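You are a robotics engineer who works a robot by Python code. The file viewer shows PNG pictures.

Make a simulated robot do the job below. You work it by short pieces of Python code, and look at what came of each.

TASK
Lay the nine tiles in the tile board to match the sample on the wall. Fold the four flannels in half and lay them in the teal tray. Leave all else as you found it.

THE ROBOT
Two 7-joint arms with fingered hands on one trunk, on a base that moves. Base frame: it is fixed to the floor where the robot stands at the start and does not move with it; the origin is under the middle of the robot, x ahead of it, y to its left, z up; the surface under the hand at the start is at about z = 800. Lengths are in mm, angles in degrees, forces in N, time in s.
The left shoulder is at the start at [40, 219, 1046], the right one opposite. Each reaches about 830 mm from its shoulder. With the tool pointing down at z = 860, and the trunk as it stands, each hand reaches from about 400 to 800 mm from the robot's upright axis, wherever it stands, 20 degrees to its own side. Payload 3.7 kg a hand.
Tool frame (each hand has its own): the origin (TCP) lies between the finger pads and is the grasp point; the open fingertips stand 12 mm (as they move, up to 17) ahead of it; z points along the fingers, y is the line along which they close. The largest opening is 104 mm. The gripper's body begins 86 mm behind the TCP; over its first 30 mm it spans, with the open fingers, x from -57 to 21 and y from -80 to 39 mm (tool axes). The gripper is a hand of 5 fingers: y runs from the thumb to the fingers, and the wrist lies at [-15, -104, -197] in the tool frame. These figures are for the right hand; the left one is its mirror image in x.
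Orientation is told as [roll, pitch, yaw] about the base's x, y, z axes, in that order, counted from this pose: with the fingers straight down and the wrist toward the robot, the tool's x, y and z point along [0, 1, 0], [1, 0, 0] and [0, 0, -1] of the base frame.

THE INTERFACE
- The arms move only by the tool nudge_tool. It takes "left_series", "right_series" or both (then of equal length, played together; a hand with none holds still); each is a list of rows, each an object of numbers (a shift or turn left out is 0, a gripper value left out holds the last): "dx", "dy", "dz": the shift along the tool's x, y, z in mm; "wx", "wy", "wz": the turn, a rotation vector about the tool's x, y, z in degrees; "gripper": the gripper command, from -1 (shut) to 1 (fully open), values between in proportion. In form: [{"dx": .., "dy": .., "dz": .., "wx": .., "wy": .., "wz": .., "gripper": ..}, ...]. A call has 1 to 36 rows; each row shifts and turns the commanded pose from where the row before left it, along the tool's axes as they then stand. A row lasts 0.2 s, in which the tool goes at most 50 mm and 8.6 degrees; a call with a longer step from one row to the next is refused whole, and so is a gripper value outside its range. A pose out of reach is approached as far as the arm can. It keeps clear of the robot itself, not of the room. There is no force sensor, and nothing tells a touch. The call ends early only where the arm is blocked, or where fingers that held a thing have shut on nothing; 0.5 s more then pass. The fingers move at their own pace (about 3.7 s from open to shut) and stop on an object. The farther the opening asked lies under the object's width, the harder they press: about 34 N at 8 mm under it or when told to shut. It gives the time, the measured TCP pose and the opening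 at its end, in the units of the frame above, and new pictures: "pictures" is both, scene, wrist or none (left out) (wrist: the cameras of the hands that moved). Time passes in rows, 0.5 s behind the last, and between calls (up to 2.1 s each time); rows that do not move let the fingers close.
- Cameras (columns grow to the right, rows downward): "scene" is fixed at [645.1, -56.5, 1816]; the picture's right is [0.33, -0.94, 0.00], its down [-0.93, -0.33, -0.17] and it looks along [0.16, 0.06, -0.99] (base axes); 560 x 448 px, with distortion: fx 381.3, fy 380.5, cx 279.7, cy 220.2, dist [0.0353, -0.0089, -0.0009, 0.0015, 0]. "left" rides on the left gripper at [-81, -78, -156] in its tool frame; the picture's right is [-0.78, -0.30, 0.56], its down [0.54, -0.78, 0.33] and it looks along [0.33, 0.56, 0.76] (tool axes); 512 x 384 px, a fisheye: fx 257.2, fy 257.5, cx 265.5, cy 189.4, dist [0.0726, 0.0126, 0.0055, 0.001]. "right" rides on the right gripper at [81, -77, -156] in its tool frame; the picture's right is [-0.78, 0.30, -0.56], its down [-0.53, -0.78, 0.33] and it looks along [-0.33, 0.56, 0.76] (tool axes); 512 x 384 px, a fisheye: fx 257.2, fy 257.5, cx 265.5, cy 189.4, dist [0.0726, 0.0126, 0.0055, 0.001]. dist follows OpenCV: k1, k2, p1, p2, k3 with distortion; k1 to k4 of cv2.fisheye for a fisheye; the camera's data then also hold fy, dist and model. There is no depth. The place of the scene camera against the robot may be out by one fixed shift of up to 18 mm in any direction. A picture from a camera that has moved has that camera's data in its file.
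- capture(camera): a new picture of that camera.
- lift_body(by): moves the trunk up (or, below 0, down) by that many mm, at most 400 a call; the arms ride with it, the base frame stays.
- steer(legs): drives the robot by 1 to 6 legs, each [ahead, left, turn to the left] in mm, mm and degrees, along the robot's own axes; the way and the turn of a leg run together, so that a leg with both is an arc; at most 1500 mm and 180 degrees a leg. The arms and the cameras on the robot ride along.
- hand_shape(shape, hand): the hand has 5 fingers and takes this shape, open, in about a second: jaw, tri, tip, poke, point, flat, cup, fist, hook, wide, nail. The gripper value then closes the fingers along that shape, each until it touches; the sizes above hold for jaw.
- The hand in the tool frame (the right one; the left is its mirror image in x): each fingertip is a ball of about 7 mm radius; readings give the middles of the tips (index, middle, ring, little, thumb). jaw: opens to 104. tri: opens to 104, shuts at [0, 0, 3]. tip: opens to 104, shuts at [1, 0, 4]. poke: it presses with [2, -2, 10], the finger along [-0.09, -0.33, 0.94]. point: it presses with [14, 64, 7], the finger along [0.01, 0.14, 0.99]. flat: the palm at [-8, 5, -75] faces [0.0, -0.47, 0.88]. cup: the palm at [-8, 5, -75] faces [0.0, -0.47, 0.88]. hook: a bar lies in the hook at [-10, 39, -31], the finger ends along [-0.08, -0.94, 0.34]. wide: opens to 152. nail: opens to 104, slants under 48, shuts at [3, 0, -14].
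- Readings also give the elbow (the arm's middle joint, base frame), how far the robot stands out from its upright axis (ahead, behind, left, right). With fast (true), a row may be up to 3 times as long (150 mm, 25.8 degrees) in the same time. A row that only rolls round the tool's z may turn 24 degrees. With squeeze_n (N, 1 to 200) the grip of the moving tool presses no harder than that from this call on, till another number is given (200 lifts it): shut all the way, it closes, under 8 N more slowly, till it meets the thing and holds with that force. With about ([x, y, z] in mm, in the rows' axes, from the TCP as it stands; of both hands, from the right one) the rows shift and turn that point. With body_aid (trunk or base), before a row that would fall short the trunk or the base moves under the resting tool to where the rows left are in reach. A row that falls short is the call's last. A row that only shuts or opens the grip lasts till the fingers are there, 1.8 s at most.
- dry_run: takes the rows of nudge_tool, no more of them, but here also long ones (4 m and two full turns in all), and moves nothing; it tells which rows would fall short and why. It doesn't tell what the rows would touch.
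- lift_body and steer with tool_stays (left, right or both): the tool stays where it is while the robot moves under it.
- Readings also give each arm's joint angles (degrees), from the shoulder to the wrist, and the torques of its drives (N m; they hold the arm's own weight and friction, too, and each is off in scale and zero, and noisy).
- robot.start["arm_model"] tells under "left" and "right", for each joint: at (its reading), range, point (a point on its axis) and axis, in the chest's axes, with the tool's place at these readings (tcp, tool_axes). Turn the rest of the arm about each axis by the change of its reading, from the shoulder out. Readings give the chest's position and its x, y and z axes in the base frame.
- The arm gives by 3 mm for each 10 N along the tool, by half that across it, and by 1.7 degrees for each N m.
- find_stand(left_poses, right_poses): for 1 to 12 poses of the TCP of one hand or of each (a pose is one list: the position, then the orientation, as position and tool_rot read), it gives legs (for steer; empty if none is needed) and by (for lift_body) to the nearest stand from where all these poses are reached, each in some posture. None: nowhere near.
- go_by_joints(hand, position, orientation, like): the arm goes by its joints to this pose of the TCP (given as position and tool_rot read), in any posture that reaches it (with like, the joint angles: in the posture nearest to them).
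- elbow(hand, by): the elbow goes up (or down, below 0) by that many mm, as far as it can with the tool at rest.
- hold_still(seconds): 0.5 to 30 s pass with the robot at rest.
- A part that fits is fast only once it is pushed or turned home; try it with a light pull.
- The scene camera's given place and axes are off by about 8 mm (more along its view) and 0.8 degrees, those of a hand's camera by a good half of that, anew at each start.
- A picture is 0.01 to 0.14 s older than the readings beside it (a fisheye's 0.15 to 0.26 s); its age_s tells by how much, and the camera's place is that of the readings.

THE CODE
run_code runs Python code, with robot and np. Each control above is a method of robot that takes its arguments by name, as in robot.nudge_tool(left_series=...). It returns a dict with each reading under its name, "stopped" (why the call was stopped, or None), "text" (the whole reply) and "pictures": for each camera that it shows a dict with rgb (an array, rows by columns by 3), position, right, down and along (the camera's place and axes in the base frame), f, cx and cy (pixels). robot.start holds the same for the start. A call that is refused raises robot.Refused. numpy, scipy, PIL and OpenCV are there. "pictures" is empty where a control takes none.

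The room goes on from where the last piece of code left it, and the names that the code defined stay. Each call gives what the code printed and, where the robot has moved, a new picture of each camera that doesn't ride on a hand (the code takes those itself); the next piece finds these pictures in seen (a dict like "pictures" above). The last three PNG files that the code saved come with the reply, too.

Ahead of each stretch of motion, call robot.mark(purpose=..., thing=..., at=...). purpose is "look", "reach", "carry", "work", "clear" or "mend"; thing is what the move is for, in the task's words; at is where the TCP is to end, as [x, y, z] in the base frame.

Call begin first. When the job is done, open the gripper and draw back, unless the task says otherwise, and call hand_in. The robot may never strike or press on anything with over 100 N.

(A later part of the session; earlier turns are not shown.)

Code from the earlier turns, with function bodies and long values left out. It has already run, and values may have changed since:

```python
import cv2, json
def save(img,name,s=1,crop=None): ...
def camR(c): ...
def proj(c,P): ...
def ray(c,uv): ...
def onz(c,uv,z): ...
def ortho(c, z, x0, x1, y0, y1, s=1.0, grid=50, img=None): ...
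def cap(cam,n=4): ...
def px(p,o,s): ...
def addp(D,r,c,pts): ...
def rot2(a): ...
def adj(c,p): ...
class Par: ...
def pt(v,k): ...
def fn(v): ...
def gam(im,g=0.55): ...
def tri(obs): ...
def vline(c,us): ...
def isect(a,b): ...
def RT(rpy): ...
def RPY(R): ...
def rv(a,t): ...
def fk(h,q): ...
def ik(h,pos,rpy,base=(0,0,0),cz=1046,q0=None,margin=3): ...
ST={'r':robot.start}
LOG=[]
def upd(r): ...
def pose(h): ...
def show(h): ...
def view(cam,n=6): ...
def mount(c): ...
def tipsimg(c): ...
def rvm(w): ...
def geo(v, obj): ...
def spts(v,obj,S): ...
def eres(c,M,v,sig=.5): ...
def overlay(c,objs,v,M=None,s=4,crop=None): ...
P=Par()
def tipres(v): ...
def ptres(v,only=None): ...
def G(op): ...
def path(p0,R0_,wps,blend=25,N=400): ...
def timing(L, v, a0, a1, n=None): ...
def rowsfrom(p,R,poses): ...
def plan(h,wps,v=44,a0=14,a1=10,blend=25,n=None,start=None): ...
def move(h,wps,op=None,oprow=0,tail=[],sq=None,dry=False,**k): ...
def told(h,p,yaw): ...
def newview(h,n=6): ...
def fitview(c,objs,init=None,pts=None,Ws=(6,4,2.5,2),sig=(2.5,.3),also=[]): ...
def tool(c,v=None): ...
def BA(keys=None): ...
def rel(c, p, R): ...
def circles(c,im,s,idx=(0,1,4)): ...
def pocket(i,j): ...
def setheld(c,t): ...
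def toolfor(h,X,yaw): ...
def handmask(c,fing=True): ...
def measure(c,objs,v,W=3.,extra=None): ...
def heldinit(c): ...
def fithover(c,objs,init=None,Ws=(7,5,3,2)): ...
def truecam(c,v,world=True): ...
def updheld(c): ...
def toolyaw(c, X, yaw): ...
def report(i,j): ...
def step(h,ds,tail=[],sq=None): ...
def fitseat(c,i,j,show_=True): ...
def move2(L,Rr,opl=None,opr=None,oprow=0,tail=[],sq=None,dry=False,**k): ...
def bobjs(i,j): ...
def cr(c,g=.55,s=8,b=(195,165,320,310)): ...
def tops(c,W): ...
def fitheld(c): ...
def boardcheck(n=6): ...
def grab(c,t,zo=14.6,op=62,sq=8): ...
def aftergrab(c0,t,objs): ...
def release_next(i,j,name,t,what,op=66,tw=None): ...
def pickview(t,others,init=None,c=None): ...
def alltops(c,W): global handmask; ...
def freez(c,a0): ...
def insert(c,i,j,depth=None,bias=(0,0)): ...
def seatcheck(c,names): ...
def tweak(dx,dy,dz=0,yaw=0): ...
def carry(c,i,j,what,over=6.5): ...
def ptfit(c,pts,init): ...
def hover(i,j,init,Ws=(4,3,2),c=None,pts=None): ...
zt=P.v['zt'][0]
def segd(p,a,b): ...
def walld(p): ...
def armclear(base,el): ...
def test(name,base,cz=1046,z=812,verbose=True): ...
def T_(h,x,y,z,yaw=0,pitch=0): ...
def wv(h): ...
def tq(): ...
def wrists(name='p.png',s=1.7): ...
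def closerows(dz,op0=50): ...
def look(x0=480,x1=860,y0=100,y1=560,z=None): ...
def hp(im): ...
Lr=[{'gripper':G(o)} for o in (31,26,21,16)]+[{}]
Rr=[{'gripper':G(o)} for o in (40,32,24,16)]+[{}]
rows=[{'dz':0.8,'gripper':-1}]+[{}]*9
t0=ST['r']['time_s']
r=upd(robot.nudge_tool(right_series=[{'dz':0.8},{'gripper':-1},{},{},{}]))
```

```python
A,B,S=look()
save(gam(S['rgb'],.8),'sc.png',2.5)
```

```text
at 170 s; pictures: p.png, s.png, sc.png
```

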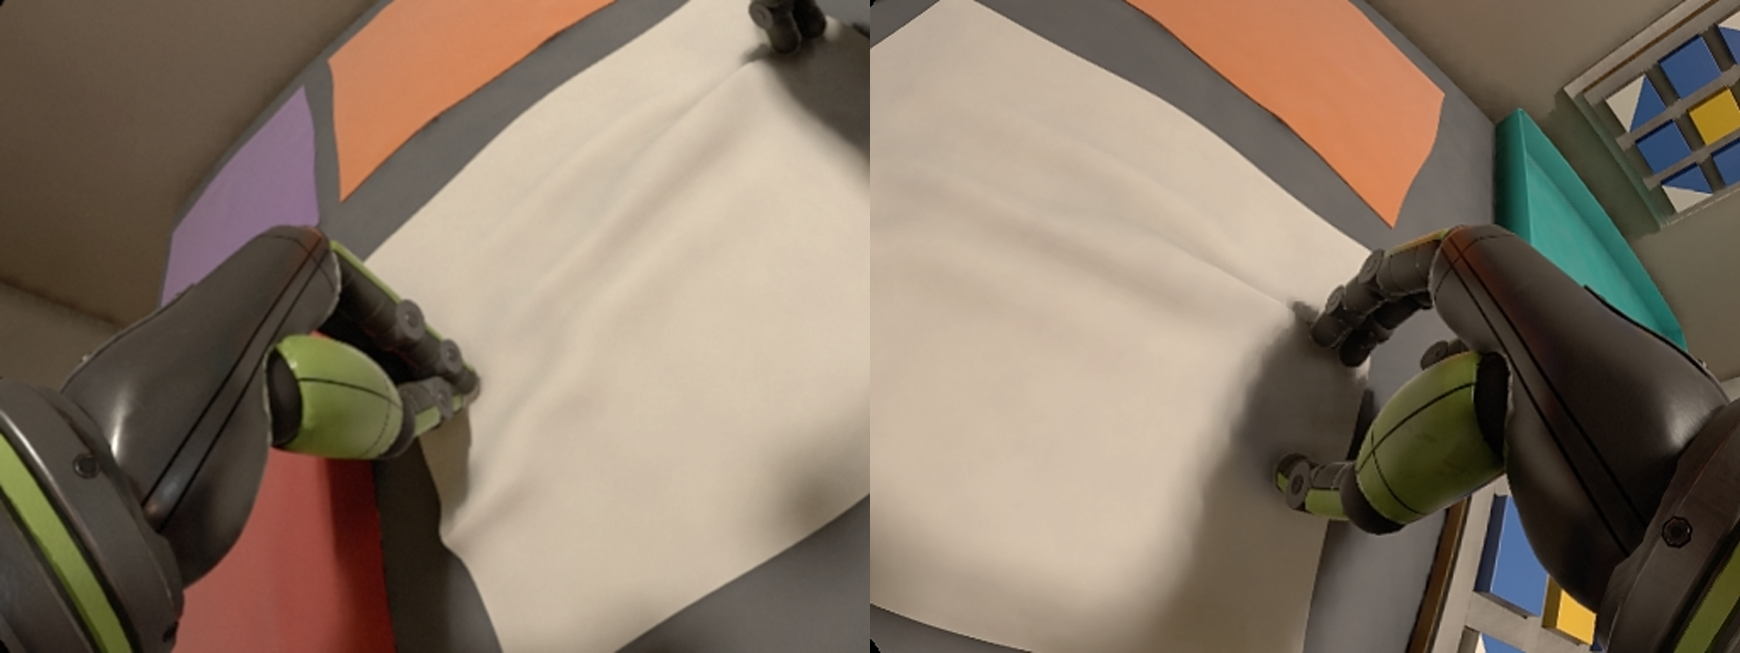

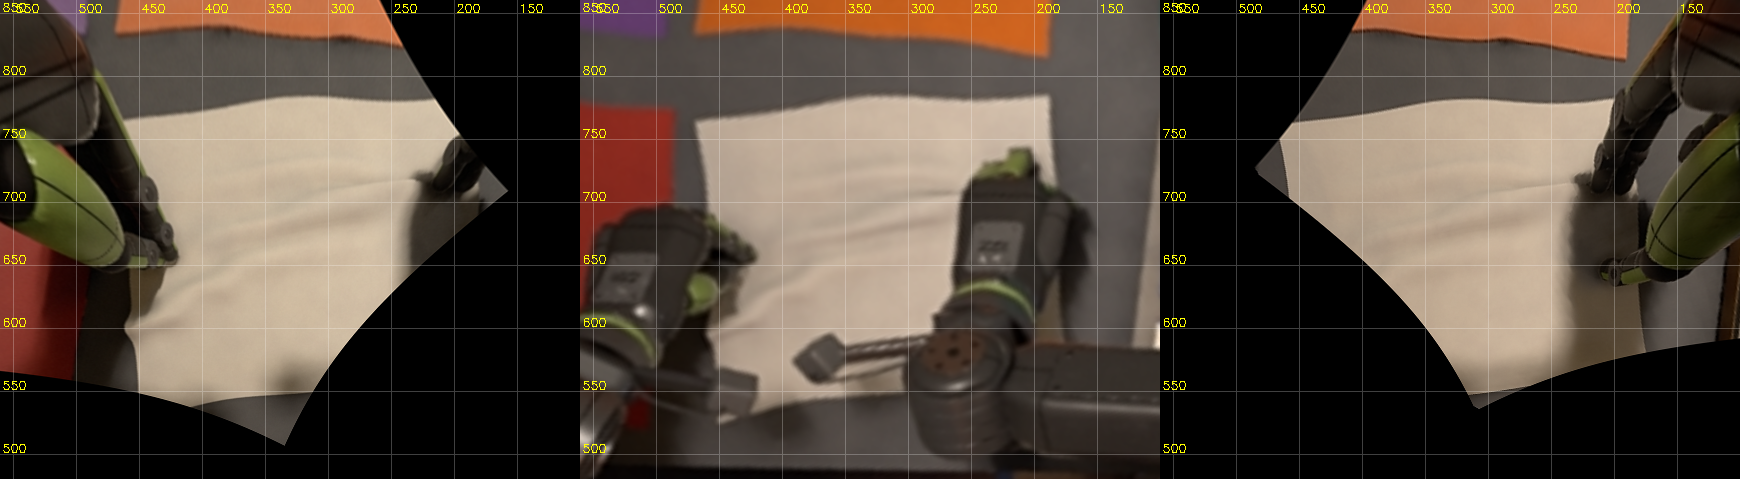

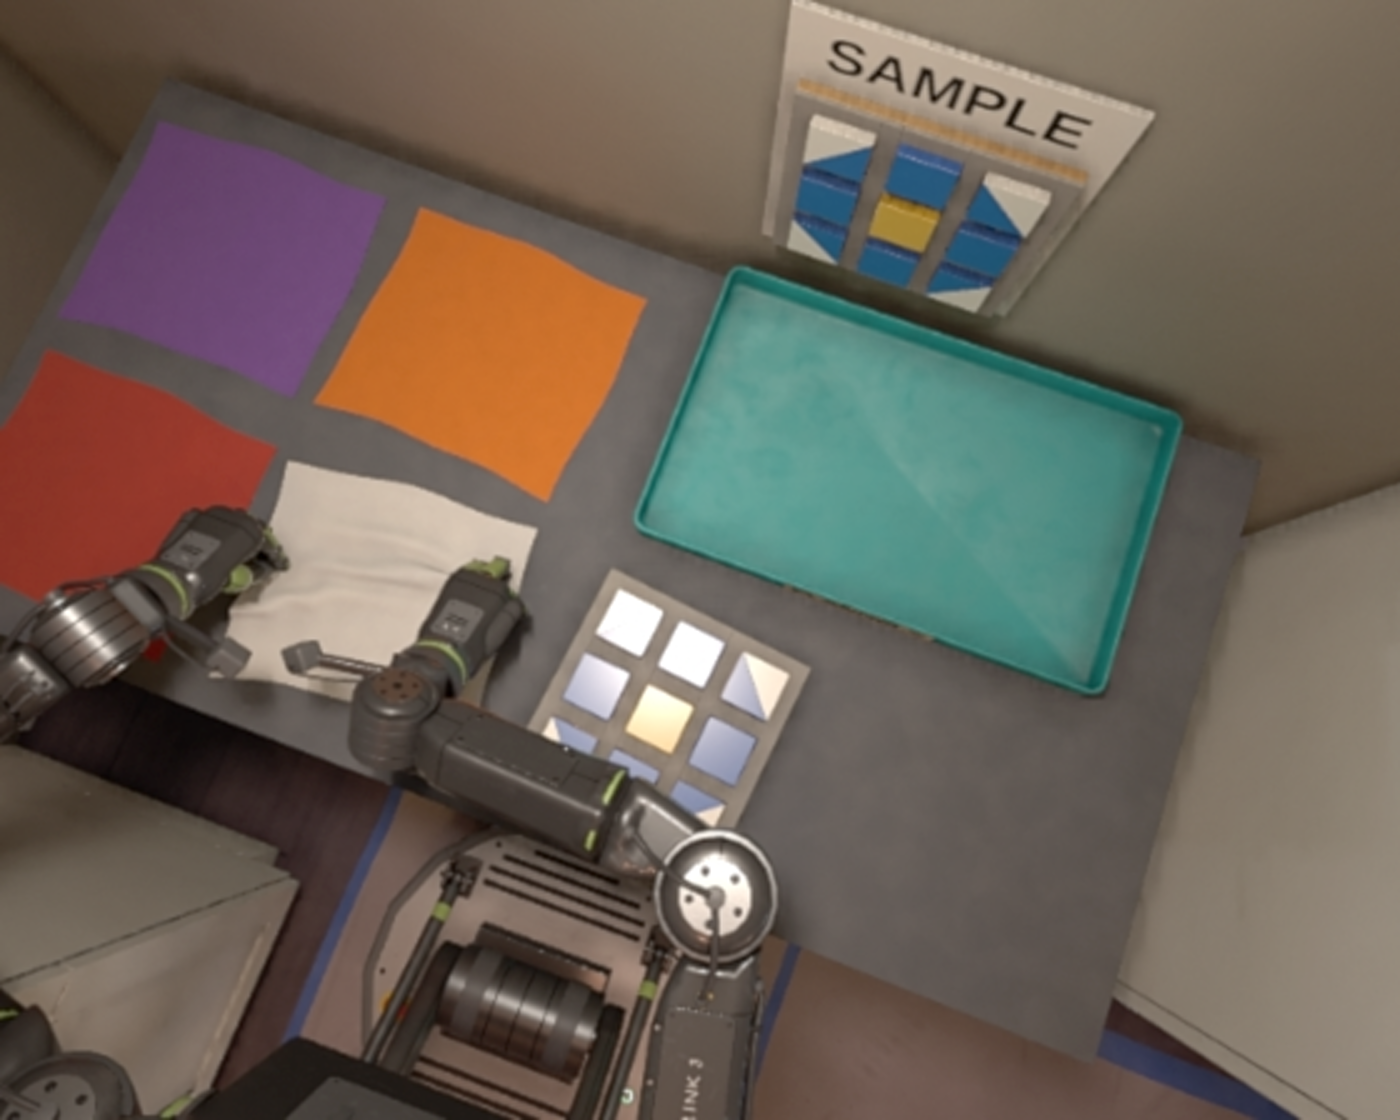

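```python
for l in LOG[-22:]:
    print(l['time_s'], (l.get('stopped') or '')[:40])
    for h in ('left','right'):
        t=l[h+'_fingertips']; print('   ',h[0],l[h+'_shape'],l[h+'_position'],l[h+'_tool_rot'],l[h+'_opening'],t[0],t[1],t[4],l[h+'_joint torques'][:4])
seen_=set()
for l in LOG:
    for h in ('left','right'):
        k=(l[h+'_shape'],round(l[h+'_opening']/4))
        if k not in seen_:
            seen_.add(k); print(h,l[h+'_shape'],l[h+'_opening'],l[h+'_fingertips'])
```

```text
103.9 
    l tri [660.4, 400.3, 912.8] [0.0, -0.1, 0.0] 59.6 [-9.4, 36.9, 3.5] [8.1, 36.8, 3.1] [-0.3, -38.0, 2.7] [9.0, 4.97, 5.62, -0.48]
    r tri [578.2, 76.1, 834.9] [0.1, 0.2, -6.8] 45.1 [8.5, 26.7, 4.1] [-8.0, 27.6, 4.0] [1.1, -35.6, 3.6] [14.28, 1.11, 4.48, 0.23]
105.2 
    l tri [660.3, 400.6, 912.8] [0.0, -0.1, 0.0] 59.6 [-9.4, 36.9, 3.5] [8.1, 36.8, 3.1] [-0.3, -38.0, 2.7] [8.82, 4.11, 6.07, -0.26]
    r tri [579.3, 74.1, 825.8] [0.1, 0.2, -6.3] 45.3 [8.5, 26.7, 4.1] [-8.0, 27.6, 4.0] [0.7, -35.6, 3.2] [14.39, 1.47, 4.22, -0.13]
105.7 
    l tri [660.5, 400.4, 912.8] [0.0, -0.1, 0.0] 59.6 [-9.4, 36.9, 3.5] [8.1, 36.8, 3.1] [-0.3, -38.0, 2.7] [9.02, 3.86, 5.94, -0.31]
    r tri [580.6, 74.6, 825.6] [0.0, 0.2, -6.4] 45.3 [8.5, 26.7, 4.1] [-8.0, 27.6, 4.0] [0.1, -34.9, 3.0] [13.9, 0.54, 4.48, 0.0]
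106.3 
    l tri [660.4, 400.3, 912.8] [0.0, -0.1, 0.0] 59.6 [-9.4, 36.9, 3.5] [8.1, 36.8, 3.1] [-0.3, -38.0, 2.7] [9.08, 4.68, 5.2, -0.45]
    r tri [581.4, 76.0, 825.7] [0.0, 0.2, -6.9] 45.3 [8.5, 26.7, 4.1] [-8.0, 27.6, 4.0] [0.1, -34.9, 3.0] [13.8, 0.45, 4.51, 0.02]
106.8 
    l tri [660.4, 400.4, 912.8] [0.0, -0.1, 0.0] 59.6 [-9.4, 36.9, 3.5] [8.1, 36.8, 3.1] [-0.3, -38.0, 2.7] [8.95, 4.48, 5.62, -0.37]
    r tri [580.7, 76.0, 826.0] [0.0, 0.2, -6.9] 45.3 [8.5, 26.7, 4.1] [-8.0, 27.6, 4.0] [0.1, -34.9, 3.0] [13.97, 0.48, 4.41, 0.44]
108.2 
    l tri [660.3, 400.4, 912.9] [0.0, -0.1, 0.0] 59.6 [-9.4, 36.9, 3.5] [8.1, 36.8, 3.1] [-0.3, -38.0, 2.7] [8.98, 3.89, 5.52, -0.58]
    r tri [579.0, 74.9, 825.3] [0.0, 0.1, -6.8] 55.9 [9.2, 32.4, 3.5] [-9.0, 32.5, 3.3] [-1.4, -40.1, 3.1] [13.31, 0.78, 3.56, -0.2]
112.9 
    l tri [660.0, 399.2, 913.5] [0.1, -0.1, 0.0] 59.6 [-9.4, 36.9, 3.5] [8.1, 36.8, 3.1] [-0.3, -38.0, 2.7] [9.11, 4.57, 5.32, -0.41]
    r tri [646.1, -429.7, 834.9] [0.1, 0.4, -1.2] 65.5 [9.2, 40.0, 4.5] [-9.0, 40.4, 4.0] [-0.5, -41.3, 2.8] [8.36, -0.12, 5.7, 0.05]
115.5 
    l tri [660.1, 399.2, 913.5] [0.1, -0.1, 0.0] 59.6 [-9.4, 36.9, 3.5] [8.1, 36.8, 3.1] [-0.3, -38.0, 2.7] [9.21, 4.4, 5.47, -0.19]
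    r tri [645.3, -430.4, 810.5] [0.1, 0.4, -1.2] 46.7 [8.6, 29.5, 3.9] [-8.7, 30.4, 4.1] [-0.3, -32.4, 3.2] [8.67, 1.04, 5.46, 0.39]
120.0 
    l tri [660.5, 400.5, 912.8] [0.0, -0.1, 0.0] 59.6 [-9.4, 36.9, 3.5] [8.1, 36.8, 3.1] [-0.3, -38.0, 2.7] [9.24, 4.67, 6.08, 0.03]
    r tri [569.1, 3.6, 834.4] [0.1, 0.4, -6.8] 46.5 [8.6, 29.5, 3.9] [-8.7, 30.4, 4.1] [-0.7, -33.0, 3.1] [13.49, 0.7, 4.18, 0.52]
121.2 
    l tri [660.5, 400.5, 912.8] [0.0, -0.1, 0.0] 59.6 [-9.4, 36.9, 3.5] [8.1, 36.8, 3.1] [-0.3, -38.0, 2.7] [8.96, 4.5, 5.49, -0.04]
    r tri [568.2, 5.0, 826.3] [0.1, 0.4, -6.8] 46.7 [8.6, 29.5, 3.9] [-9.1, 29.3, 3.5] [-0.7, -33.0, 3.1] [13.47, 0.32, 4.17, 0.42]
122.9 
    l tri [660.5, 400.6, 912.8] [0.0, -0.1, 0.0] 59.6 [-9.4, 36.9, 3.5] [8.1, 36.8, 3.1] [-0.3, -38.0, 2.7] [9.38, 3.9, 5.59, -0.24]
    r tri [568.2, 4.9, 826.6] [0.1, 0.4, -6.8] 56.8 [9.2, 35.2, 3.9] [-9.2, 34.8, 4.0] [-0.2, -37.2, 2.9] [13.35, 0.44, 4.06, 0.49]
124.5 
    l tri [660.5, 400.5, 912.9] [0.0, -0.1, 0.0] 59.6 [-9.4, 36.9, 3.5] [8.1, 36.8, 3.1] [-0.3, -38.0, 2.7] [9.15, 4.05, 5.84, -0.27]
    r tri [574.7, 10.6, 914.7] [-0.1, -0.1, -4.5] 49.7 [9.0, 32.2, 3.9] [-9.4, 32.2, 3.7] [0.2, -33.1, 2.8] [13.39, 0.11, 4.0, -1.21]
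127.5 
    l tri [656.2, 432.4, 837.2] [0.0, 0.0, 0.0] 49.7 [-8.7, 31.6, 4.3] [9.5, 32.4, 4.0] [0.3, -33.5, 3.4] [8.73, 7.13, 6.23, -0.11]
    r tri [650.0, 205.0, 833.3] [-0.2, 0.1, 0.4] 49.5 [9.0, 32.2, 3.9] [-9.4, 32.2, 3.7] [0.2, -33.1, 2.8] [15.68, 1.08, 4.7, -0.02]
128.7 
    l tri [657.2, 433.1, 813.9] [0.0, -0.1, -0.1] 49.7 [-8.7, 31.6, 4.3] [9.5, 32.4, 4.0] [0.3, -33.5, 3.4] [6.94, 6.81, 5.3, 0.68]
    r tri [650.9, 206.0, 810.1] [0.0, -0.2, -0.1] 49.5 [9.0, 32.2, 3.9] [-9.4, 32.2, 3.7] [0.2, -33.1, 2.8] [14.86, 0.7, 4.2, 0.23]
134.1 
    l tri [657.0, 434.1, 813.6] [0.0, -0.1, 0.0] 0.0 [-7.8, 3.4, 4.8] [9.1, 1.3, 3.1] [-0.2, 1.7, 2.1] [7.28, 5.6, 4.78, 0.92]
    r tri [651.0, 206.3, 809.4] [0.0, -0.4, -0.1] 6.2 [7.3, 9.3, 3.3] [-8.9, 8.3, 1.8] [1.5, -2.7, 0.2] [14.6, 0.81, 3.76, 0.64]
140.2 
    l tri [656.4, 433.3, 813.7] [0.0, -0.1, 0.0] 42.8 [-9.2, 29.9, 3.9] [8.7, 28.6, 2.9] [0.1, -28.9, 3.0] [6.88, 6.64, 5.17, 0.71]
    r tri [650.8, 206.1, 808.1] [0.0, -0.3, -0.1] 32.4 [7.8, 22.2, 3.3] [-9.9, 22.3, 2.1] [0.9, -14.5, 1.6] [14.79, 0.81, 3.9, 0.26]
142.8 
    l tri [656.6, 433.0, 813.8] [0.0, -0.4, 0.0] 48.3 [-8.6, 31.0, 3.9] [8.6, 30.9, 3.8] [-0.4, -32.0, 3.7] [4.54, 5.96, 2.55, 0.61]
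    r tri [673.2, 206.1, 809.7] [0.1, -0.7, -0.1] 49.7 [7.8, 31.4, 3.5] [-8.8, 31.5, 3.0] [0.7, -32.7, 3.1] [12.7, -0.01, 2.09, 0.67]
144.3 stopped in row 1 (left hand): the held t
    l tri [655.6, 432.3, 814.2] [-0.3, -0.3, -0.1] 44.9 [-8.6, 29.6, 4.7] [9.0, 29.2, 4.3] [-0.4, -32.0, 3.7] [6.83, 6.93, 5.0, 0.26]
    r tri [673.5, 206.2, 810.4] [0.0, -0.9, -0.1] 46.0 [9.0, 30.3, 4.1] [-8.1, 31.2, 3.8] [0.1, -30.4, 2.5] [14.14, 0.73, 3.79, 0.56]
153.5 stopped in row 4 (left hand): the held t
    l tri [657.3, 432.3, 814.0] [-0.4, -0.4, -0.1] 36.1 [-8.8, 25.3, 4.1] [6.9, 25.0, 4.1] [0.3, -27.4, 3.1] [7.09, 7.19, 4.75, 0.55]
    r tri [675.4, 206.7, 810.8] [0.0, -1.0, 0.0] 48.3 [7.9, 31.2, 4.2] [-8.1, 31.2, 3.8] [-0.3, -32.5, 3.3] [14.95, 0.89, 4.27, 0.45]
154.5 stopped in row 1 (left hand): the held t
    l tri [657.3, 432.7, 813.6] [-0.4, -0.5, -0.1] 28.3 [-9.3, 22.2, 3.6] [8.2, 22.2, 2.7] [-0.7, -20.9, 3.1] [7.96, 6.74, 5.22, 0.11]
    r tri [674.9, 206.8, 810.7] [0.0, -1.0, -0.1] 48.5 [8.2, 32.0, 3.9] [-8.1, 31.2, 3.8] [-0.3, -32.5, 3.3] [15.55, -0.21, 4.15, 0.38]
158.5 stopped in row 1 (left hand): the held t
    l tri [656.9, 432.0, 813.5] [-0.4, -0.4, -0.1] 0.0 [-9.0, 0.9, 4.2] [10.5, -4.1, 1.9] [-0.7, -0.4, 2.5] [7.14, 7.95, 5.22, -0.43]
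    r tri [674.9, 206.8, 810.7] [0.0, -1.0, -0.1] 48.5 [8.2, 32.0, 3.9] [-8.1, 31.2, 3.8] [-0.3, -32.5, 3.3] [15.27, -0.12, 4.17, 0.38]
163.9 
    l tri [656.7, 432.3, 813.6] [-0.4, -0.4, -0.1] 0.0 [-9.0, 2.5, 3.5] [10.5, -4.1, 1.9] [-0.7, -0.4, 2.5] [8.11, 7.22, 5.41, -0.09]
    r tri [674.9, 207.0, 810.9] [0.0, -1.1, 0.0] 48.1 [8.2, 32.0, 3.9] [-8.1, 31.2, 3.8] [1.1, -32.2, 2.7] [14.94, 0.32, 3.81, 0.5]
left jaw 103.5 [[-5.5, 57.4, 3.3], [10.6, 59.4, 3.4], [27.5, 60.1, -0.3], [43.5, 56.9, -18.8], [-0.4, -58.8, 1.8]]
right tri 102.1 [[7.8, 57.5, 3.0], [-8.2, 58.7, 3.0], [-25.4, -8.3, -50.2], [-35.4, -9.8, -54.7], [-0.2, -59.5, 1.9]]
left tri 71.8 [[-9.0, 41.9, 3.8], [9.6, 42.6, 4.0], [25.1, -7.4, -55.0], [35.6, -8.8, -60.8], [-0.1, -44.1, 3.1]]
left tri 46.5 [[-9.1, 30.3, 3.7], [8.9, 30.1, 4.3], [25.2, -6.7, -59.6], [36.4, -7.2, -67.4], [0.0, -32.8, 3.3]]
left tri 45.5 [[-8.7, 28.6, 3.5], [9.4, 29.2, 3.6], [24.8, -4.8, -65.0], [37.0, -6.2, -70.4], [0.0, -32.8, 3.3]]
left tri 59.6 [[-9.4, 36.9, 3.5], [8.1, 36.8, 3.1], [25.2, -7.6, -54.8], [36.0, -8.7, -61.0], [0.0, -39.1, 2.5]]
right tri 55.9 [[9.3, 34.1, 4.1], [-7.7, 35.4, 2.9], [-25.4, -3.9, -66.8], [-36.9, -6.2, -71.0], [1.3, -38.5, 1.8]]
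right tri 66.0 [[9.0, 40.3, 4.1], [-7.9, 39.8, 3.9], [-25.4, -7.0, -54.8], [-36.3, -7.4, -62.6], [0.2, -41.2, 3.4]]
right tri 68.1 [[8.8, 40.2, 4.1], [-9.2, 40.2, 3.7], [-24.8, -7.2, -55.9], [-36.4, -9.1, -62.1], [-0.3, -41.2, 2.8]]
left tri 0.0 [[-7.8, 3.4, 4.8], [9.1, 1.3, 3.1], [24.8, -6.7, -62.9], [35.8, -7.9, -69.1], [-0.2, 1.7, 2.1]]
right tri 6.2 [[7.3, 9.3, 3.3], [-8.9, 8.3, 1.8], [-25.3, -3.9, -64.7], [-37.1, -6.3, -71.3], [1.5, -2.7, 0.2]]
right tri 32.4 [[7.8, 22.2, 3.3], [-9.9, 22.3, 2.1], [-24.4, -6.8, -59.7], [-35.7, -8.4, -65.3], [0.9, -14.5, 1.6]]
left tri 36.1 [[-8.8, 25.3, 4.1], [6.9, 25.0, 4.1], [25.1, -7.3, -56.5], [35.8, -8.2, -61.8], [0.3, -27.4, 3.1]]
left tri 28.3 [[-9.3, 22.2, 3.6], [8.2, 22.2, 2.7], [25.1, -7.3, -56.5], [36.8, -8.4, -62.0], [-0.7, -20.9, 3.1]]
at 170 s; pictures: none, as the robot has not moved
```

```python
def enh(img,box,s):
    x0,y0,x1,y1=box; a=img[y0:y1,x0:x1].astype(np.float32)
    a=cv2.resize(a,None,fx=s,fy=s,interpolation=cv2.INTER_CUBIC)
    return np.clip(a,0,255).astype(np.uint8)
A=view('left',16);B=view('right',16)
save(gam(enh(A['rgb'],(200,170,360,384),5),.7),'a.png')
save(gam(enh(B['rgb'],(190,140,330,340),5),.6),'b.png')
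g=cv2.cvtColor(np.clip(A['rgb'],0,255).astype(np.uint8),cv2.COLOR_RGB2GRAY).astype(np.float32)
hp=g-cv2.GaussianBlur(g,(0,0),8)
save(np.clip(128+hp*14,0,255).astype(np.uint8)[...,None].repeat(3,2),'c.png',3)
```

```text
at 176 s; pictures: a.png, b.png, c.png
```

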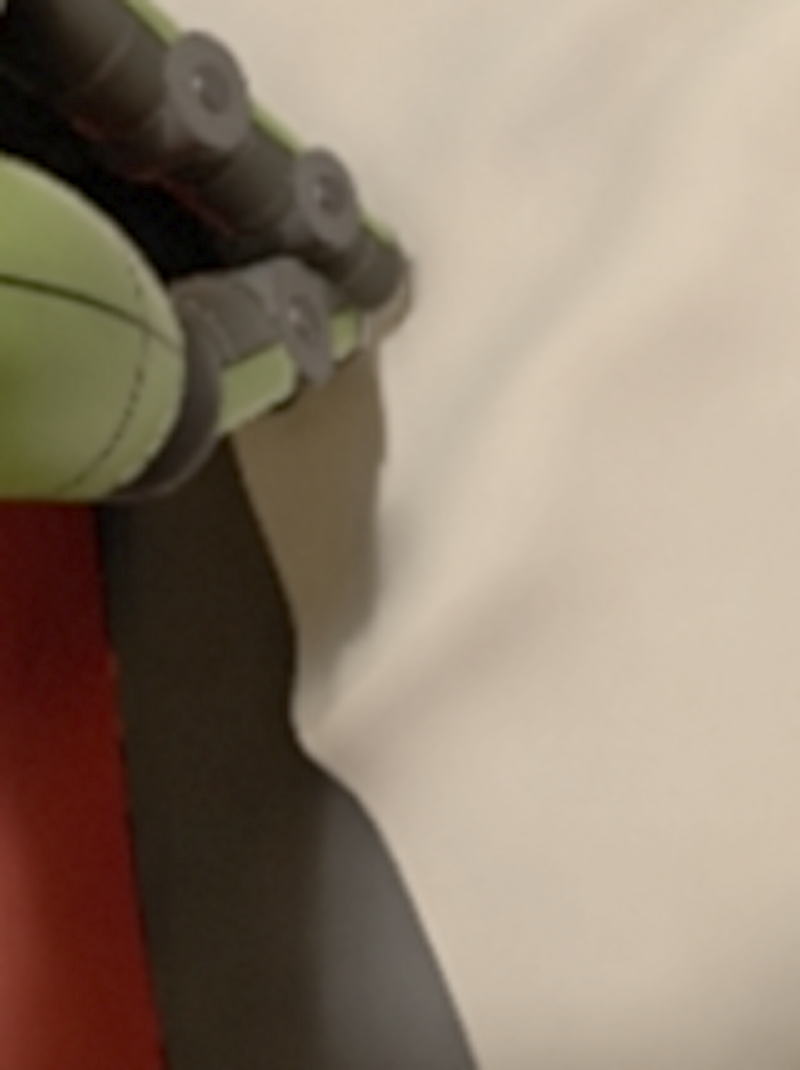

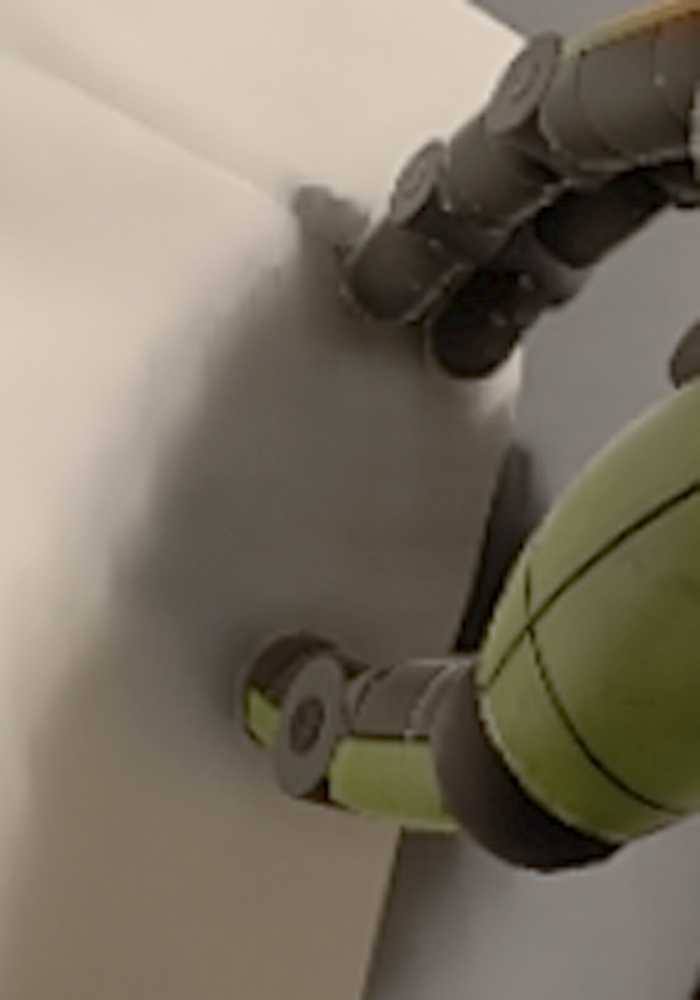

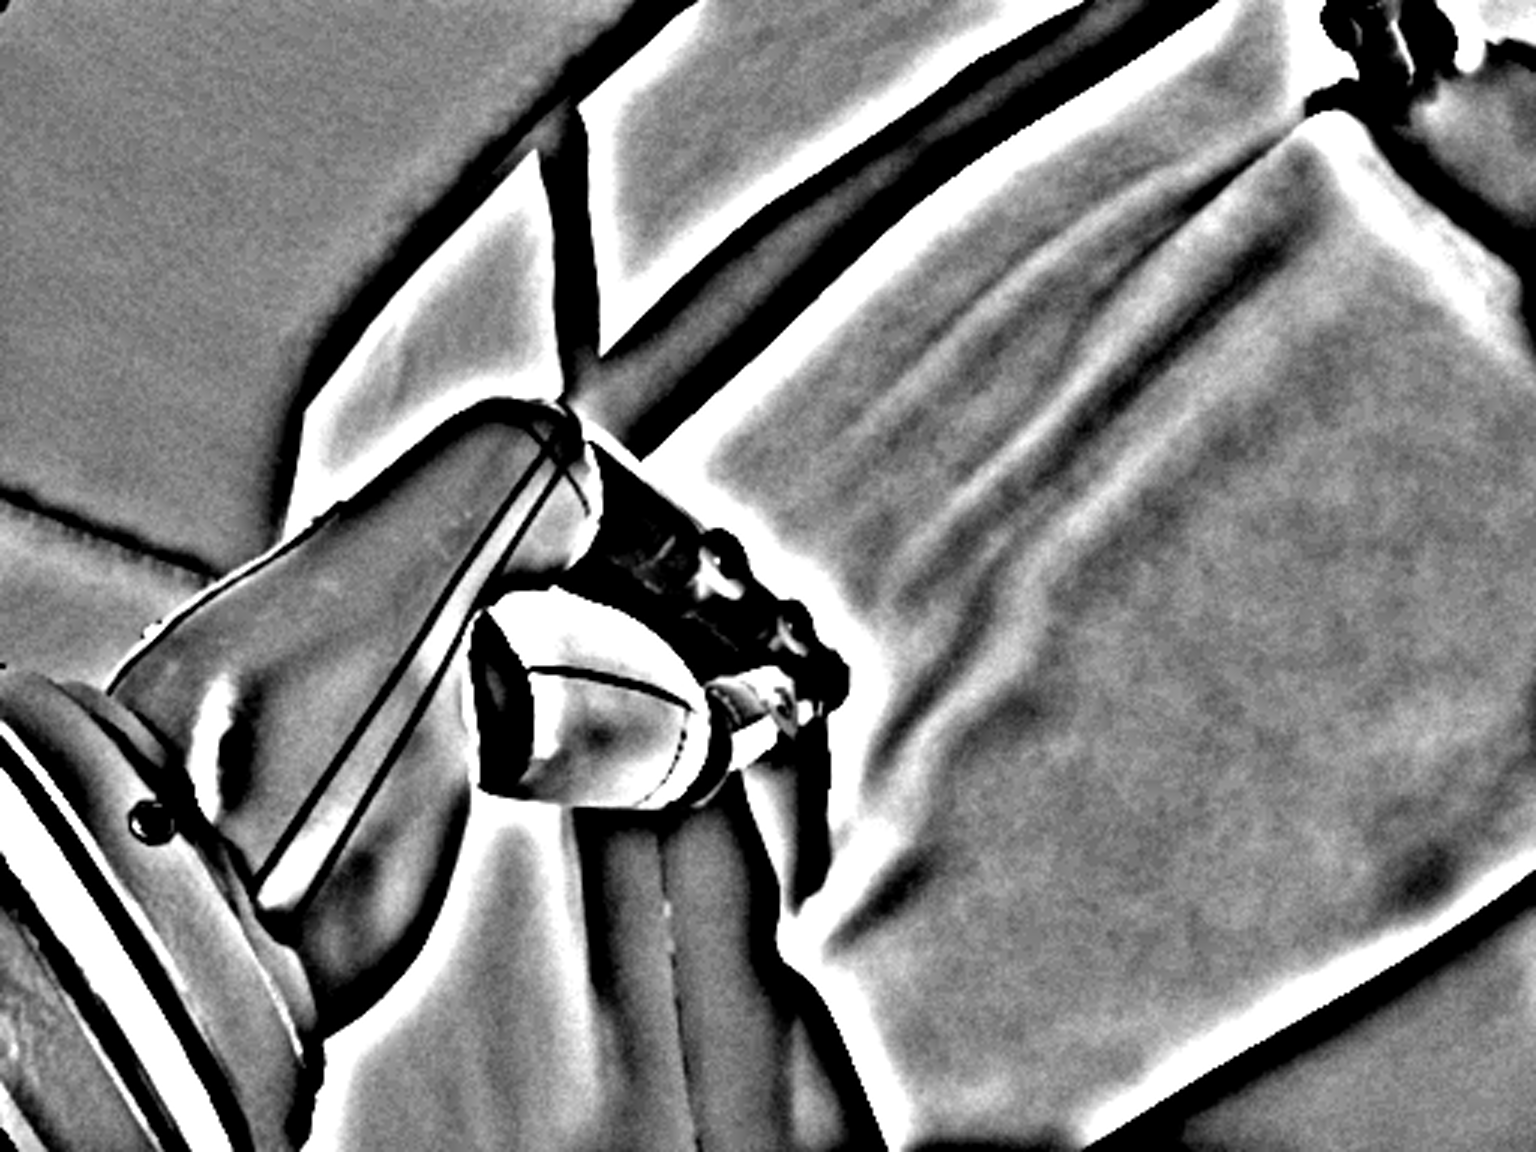

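```python
robot.mark(purpose='mend',thing='white flannel',at=[652,433,817])
r=move2([(np.array([654,433,832.]),RT([0,0,0]))],[(np.array([671,209,829.]),RT([0,0,0]))],opr=56,oprow=0,sq=200)
tq()
upd(robot.hand_shape(shape='jaw',hand='left')); upd(robot.hand_shape(shape='jaw',hand='right'))
show('left');show('right')
A,B,S=look()
```

```text
L [654.2, 432.8, 831.8] 0.0 [7.74, 7.36, 5.73, 0.28, -0.27, 0.46, -0.01] | R [670.9, 208.6, 827.9] 55.0 [16.07, 0.07, 4.74, 0.04, -0.56, 0.15, 0.05]
left t 178.6 [654.2, 432.9, 831.5] [0.0, -0.1, 0.0] open 97.3 
  tips [[-5.7, 59.5, 3.3], [10.6, 59.0, 4.5], [27.1, 60.1, 1.5], [43.4, 57.4, -18.9], [-0.2, -58.5, 1.0]] 
  q [50.8, 78.2, -49.1, 114.0, 62.6, -64.3, 36.8] tq [8.01, 6.91, 6.2, 0.1, -0.31, 0.58, 0.05] elb [292.0, 587.1, 1007.2]
right t 178.6 [670.9, 208.7, 827.8] [0.1, 0.0, -0.1] open 93.8 
  tips [[5.8, 58.1, 3.4], [-10.8, 58.7, 4.0], [-29.1, 51.2, 2.3], [-43.4, 47.8, -14.4], [0.0, -59.1, 1.2]] 
  q [88.6, -7.0, -92.2, 80.8, -128.2, 86.7, -90.1] tq [15.84, 0.69, 4.68, 0.36, -0.73, 0.16, 0.06] elb [534.1, -101.0, 1038.0]
at 181 s; pictures: scene, p.png, s.png
```

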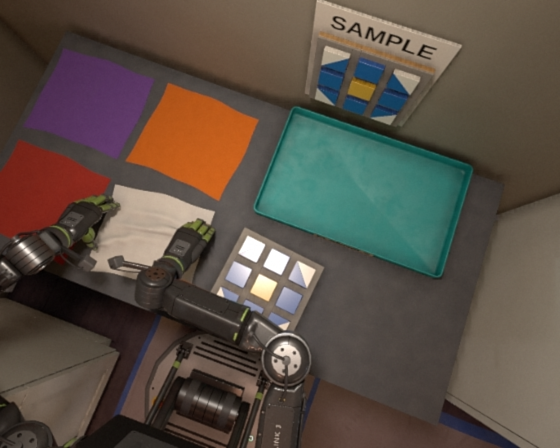

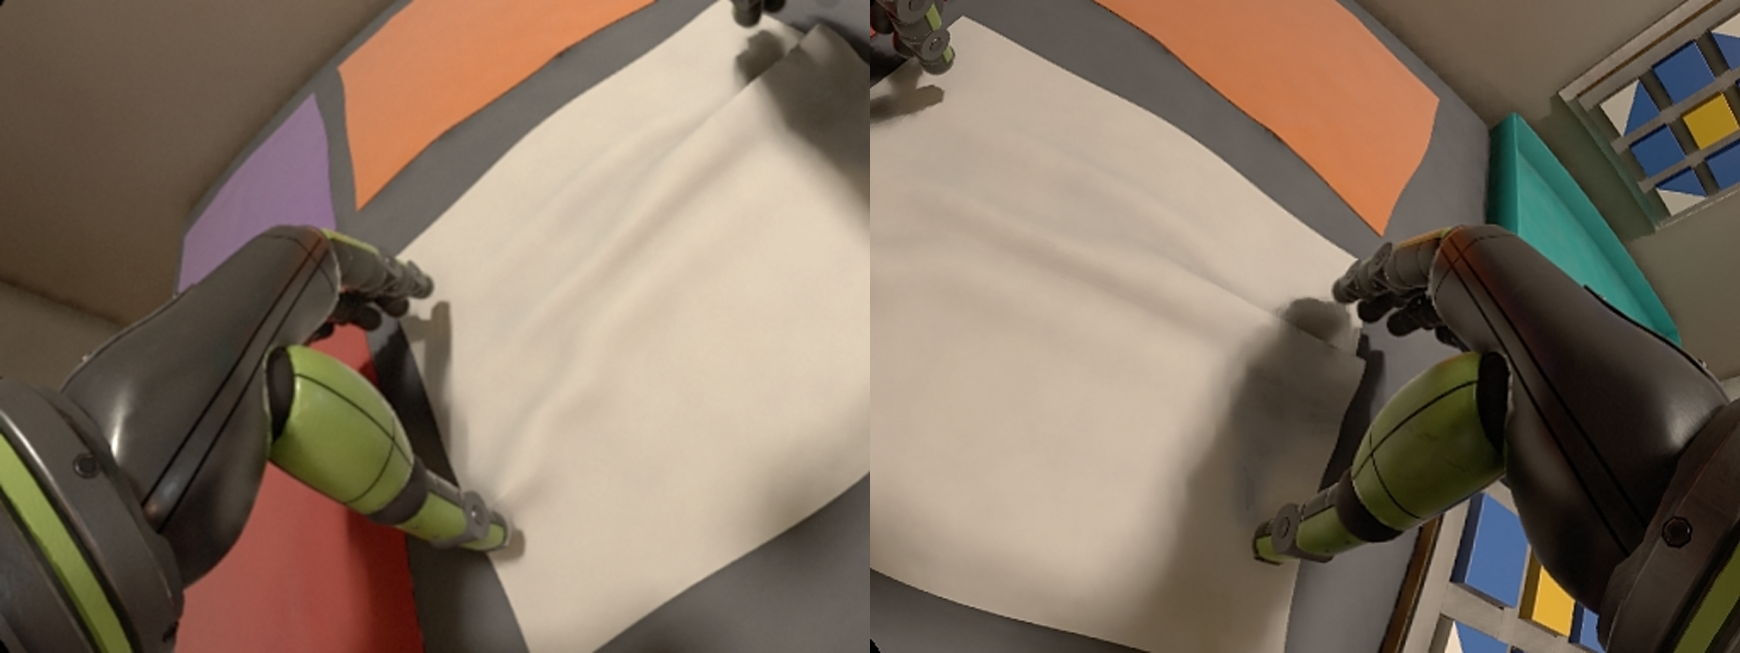

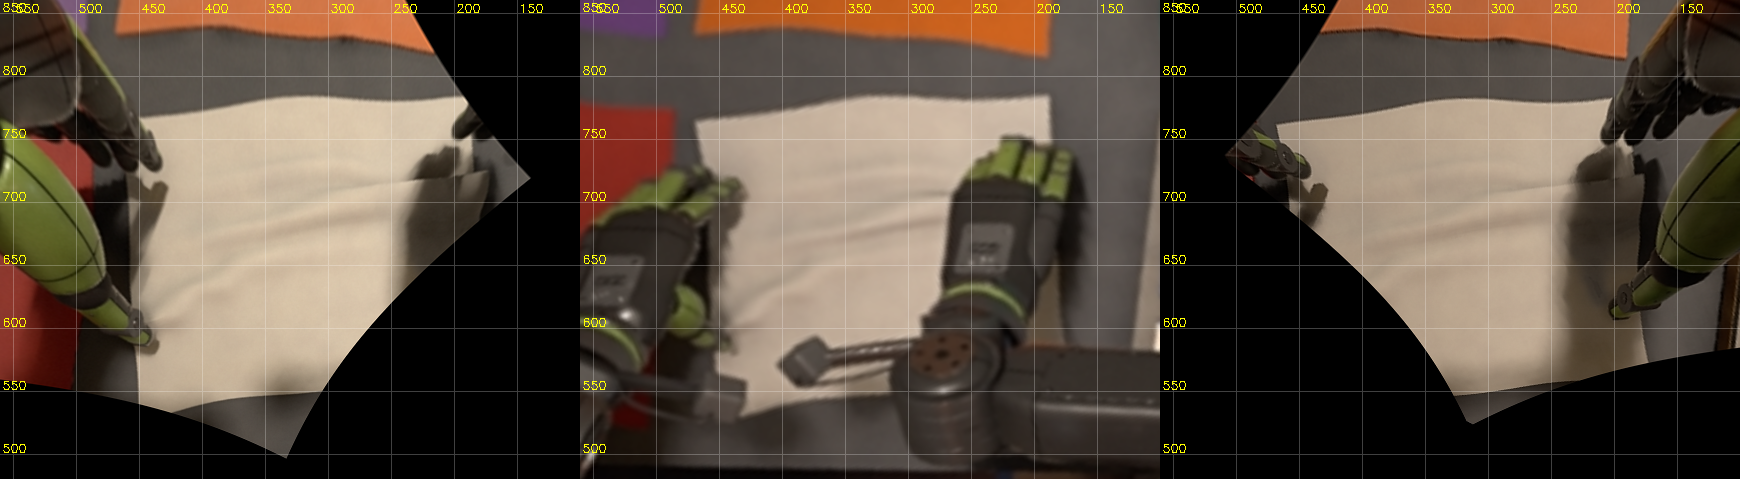

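```python
def edge_x(c,y,x0,x1,z=None,w=5):
    # x of the strongest brightness step along x, at this y, in the ortho of camera c
    z=zt+1.5 if z is None else z
    t=truecam(c,P.v); xs=np.arange(x0,x1,.25); prof=[]
    img=np.asarray(c['rgb'],np.float32)
    for yy in np.linspace(y-w,y+w,7):
        uv=np.array([proj(t,np.array([x,yy,z])) for x in xs]).reshape(-1,2).astype(np.float32)
        if uv[:,0].min()<1 or uv[:,1].min()<1 or uv[:,0].max()>img.shape[1]-2 or uv[:,1].max()>img.shape[0]-2:
            ok=(uv[:,0]>1)&(uv[:,1]>1)&(uv[:,0]<img.shape[1]-2)&(uv[:,1]<img.shape[0]-2)
        v=cv2.remap(img,uv[None,:,0],uv[None,:,1],cv2.INTER_CUBIC,borderMode=cv2.BORDER_REPLICATE)[0]; prof.append(v)
    p=np.mean(prof,0); from scipy.ndimage import gaussian_filter1d as gf
    d=np.linalg.norm(gf(p,5,axis=0,order=1),axis=1); d[:8]=0; d[-8:]=0
    return round(float(xs[d.argmax()]),1)
def edgesL():
    A=wv('left');S=view('scene',6)
    print(' far',[edge_x(A,y,735,800) for y in (435,400,300)],'S',[edge_x(S,y,735,800) for y in (450,400,300,200)],' near',[edge_x(A,y,525,575) for y in (400,370)],'S',[edge_x(S,y,505,560) for y in (435,400)])
    return A
robot.mark(purpose='reach',thing='white flannel',at=[649,431,816])
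edgesL()
move('left',[(np.array([649,431,826.]),RT([0,0,0]))],op=66,tail=[{'gripper':G(66)}])
tq()
p,_=pose('left'); step('left',[[649-p[0],431-p[1],(816.0-p[2])*.6],[0,0,(816.0-p[2])*.4],[0,0,0]])
tq(); edgesL()
upd(robot.nudge_tool(left_series=[{'gripper':G(62)},{'gripper':G(58)}])); tq(); A=edgesL(); show('left')
save(gam(A['rgb'],.8),'p.png',2.5)
```

```text
far [768.2, 772.2, 783.5] S [766.5, 772.5, 783.8, 783.8]  near [539.8, 545.0] S [557.8, 539.0]
L [648.6, 430.9, 826.3] 59.8 [8.01, 6.71, 5.97, 0.13, -0.3, 0.58, 0.01] | R [670.9, 208.6, 827.8] 94.1 [15.77, 0.4, 4.46, 0.33, -0.69, 0.14, 0.08]
L [649.5, 431.4, 816.2] 64.9 [7.29, 7.67, 5.95, 0.01, -0.26, 0.66, -0.03] | R [670.8, 208.6, 827.9] 94.1 [15.75, 0.46, 4.55, 0.31, -0.67, 0.12, 0.07]
 far [768.2, 772.0, 783.2] S [766.5, 772.5, 783.8, 783.8]  near [538.5, 544.5] S [557.8, 537.8]
L [649.7, 431.0, 815.7] 57.3 [8.42, 7.14, 5.49, 0.3, -0.3, 0.63, -0.03] | R [670.9, 208.6, 827.9] 94.1 [15.72, 0.49, 4.53, 0.25, -0.66, 0.14, 0.09]
 far [768.5, 772.8, 783.8] S [766.5, 772.5, 783.8, 783.8]  near [538.5, 544.5] S [557.8, 537.8]
left t 188.0 [649.7, 431.0, 815.7] [0.0, -0.1, 0.0] open 57.3 
  tips [[-5.7, 35.3, 4.1], [10.9, 36.0, 4.3], [28.2, 36.3, 0.1], [43.0, 38.8, -12.3], [-0.2, -35.5, 3.1]] 
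  q [48.6, 78.8, -50.0, 114.9, 60.6, -61.8, 38.4] tq [8.42, 7.14, 5.49, 0.3, -0.3, 0.63, -0.03] elb [287.9, 587.8, 1006.1]
at 189 s; pictures: scene, p.png
```

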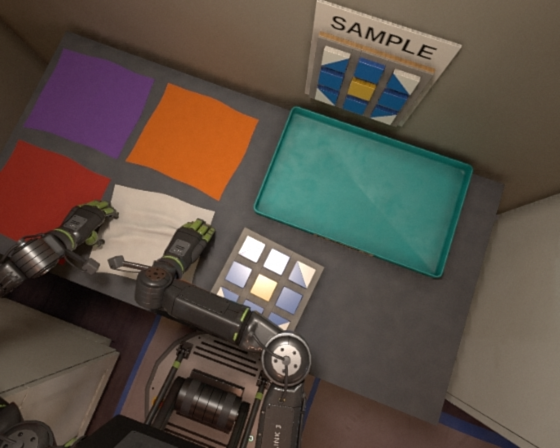

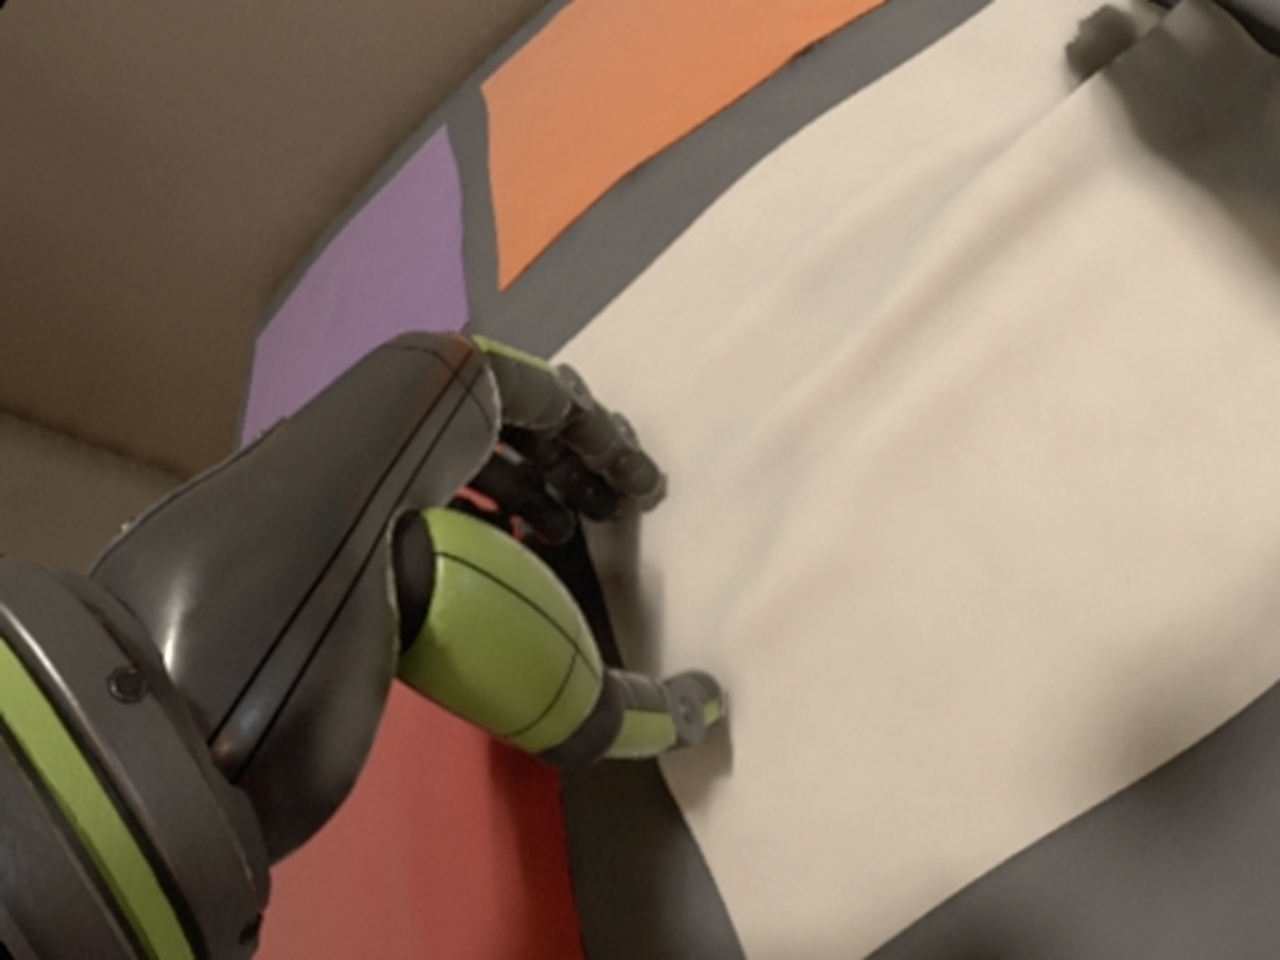

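```python
robot.mark(purpose='reach',thing='white flannel',at=[649,431,814.7])
upd(robot.nudge_tool(left_series=[{'dz':1.2},{},{'gripper':G(54)},{'gripper':G(50)}])); tq(); A=edgesL(); show('left')
save(gam(A['rgb'],.8),'p.png',2.5)
```

```text
STOPPED stopped in row 4 (left hand): the held thing left the tool; the commanded pose is now the measured one
L [649.8, 431.2, 814.9] 46.0 [7.72, 7.47, 5.91, 0.22, -0.35, 0.63, 0.01] | R [670.9, 208.6, 827.9] 94.1 [15.76, 0.41, 4.63, 0.34, -0.67, 0.15, 0.1]
 far [768.5, 772.5, 783.5] S [766.5, 772.5, 783.8, 783.8]  near [538.5, 544.5] S [557.8, 537.8]
left t 191.0 [649.8, 431.2, 814.9] [0.0, -0.1, 0.0] open 46.0 
  tips [[-5.8, 31.9, 3.8], [11.3, 30.9, 3.5], [28.5, 32.1, 0.8], [42.0, 34.1, -11.5], [0.3, -31.0, 3.2]] 
  q [48.5, 78.7, -50.1, 114.8, 60.6, -61.7, 38.4] tq [7.72, 7.47, 5.91, 0.22, -0.35, 0.63, 0.01] elb [287.8, 587.9, 1005.1]
at 192 s; pictures: scene, p.png
```

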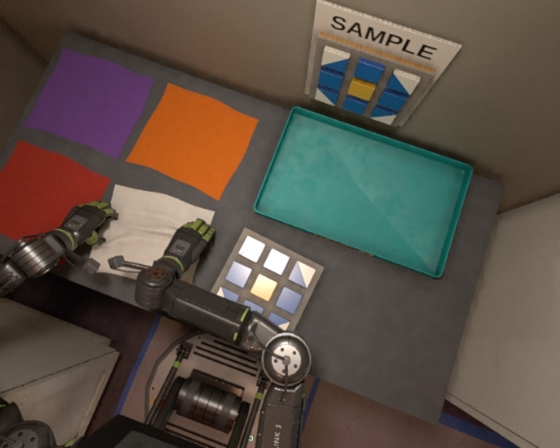

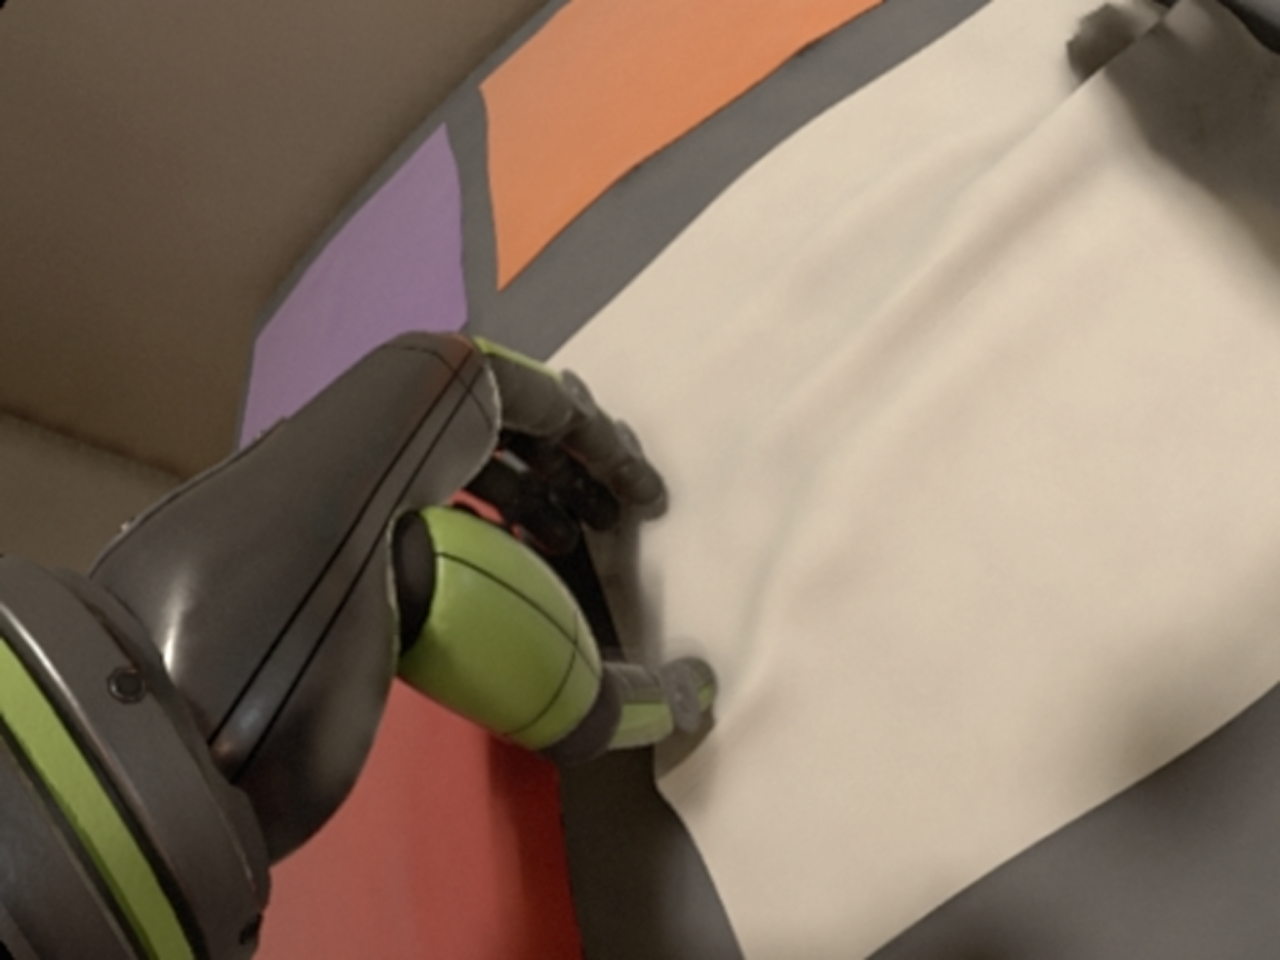

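```python
robot.mark(purpose='reach',thing='white flannel',at=[649,431,811])
upd(robot.nudge_tool(left_series=[{'dz':2.2},{'dz':1.8},{}])); tq()
upd(robot.nudge_tool(left_series=[{'gripper':G(26)}])); tq(); A=edgesL(); show('left')
save(gam(A['rgb'],.8),'p.png',2.5)
```

```text
L [650.5, 431.1, 814.0] 49.0 [6.12, 6.45, 4.78, -0.45, -0.25, 0.32, -0.11] | R [670.7, 208.3, 828.1] 94.1 [15.52, -0.01, 4.6, 0.08, -0.66, 0.08, 0.03]
STOPPED stopped in row 1 (left hand): the held thing left the tool; the commanded pose is now the measured one
L [647.9, 432.1, 814.6] 24.6 [7.12, 5.74, 4.56, -0.65, -0.41, 0.54, 0.07] | R [670.5, 208.6, 828.1] 94.1 [15.66, 0.24, 4.69, 0.55, -0.68, 0.16, 0.1]
 far [759.2, 765.0, 780.2] S [757.0, 764.8, 781.0, 786.2]  near [538.2, 544.5] S [557.5, 537.5]
left t 194.9 [647.9, 432.1, 814.6] [0.1, -0.2, 0.0] open 24.6 
  tips [[-6.6, 21.1, 5.4], [11.5, 19.8, 4.0], [28.2, 20.7, -0.6], [42.3, 22.4, -12.3], [0.7, -23.0, 3.4]] 
  q [48.2, 79.1, -50.1, 115.0, 60.5, -61.3, 38.5] tq [7.12, 5.74, 4.56, -0.65, -0.41, 0.54, 0.07] elb [286.1, 587.8, 1006.0]
at 197 s; pictures: scene, p.png
```

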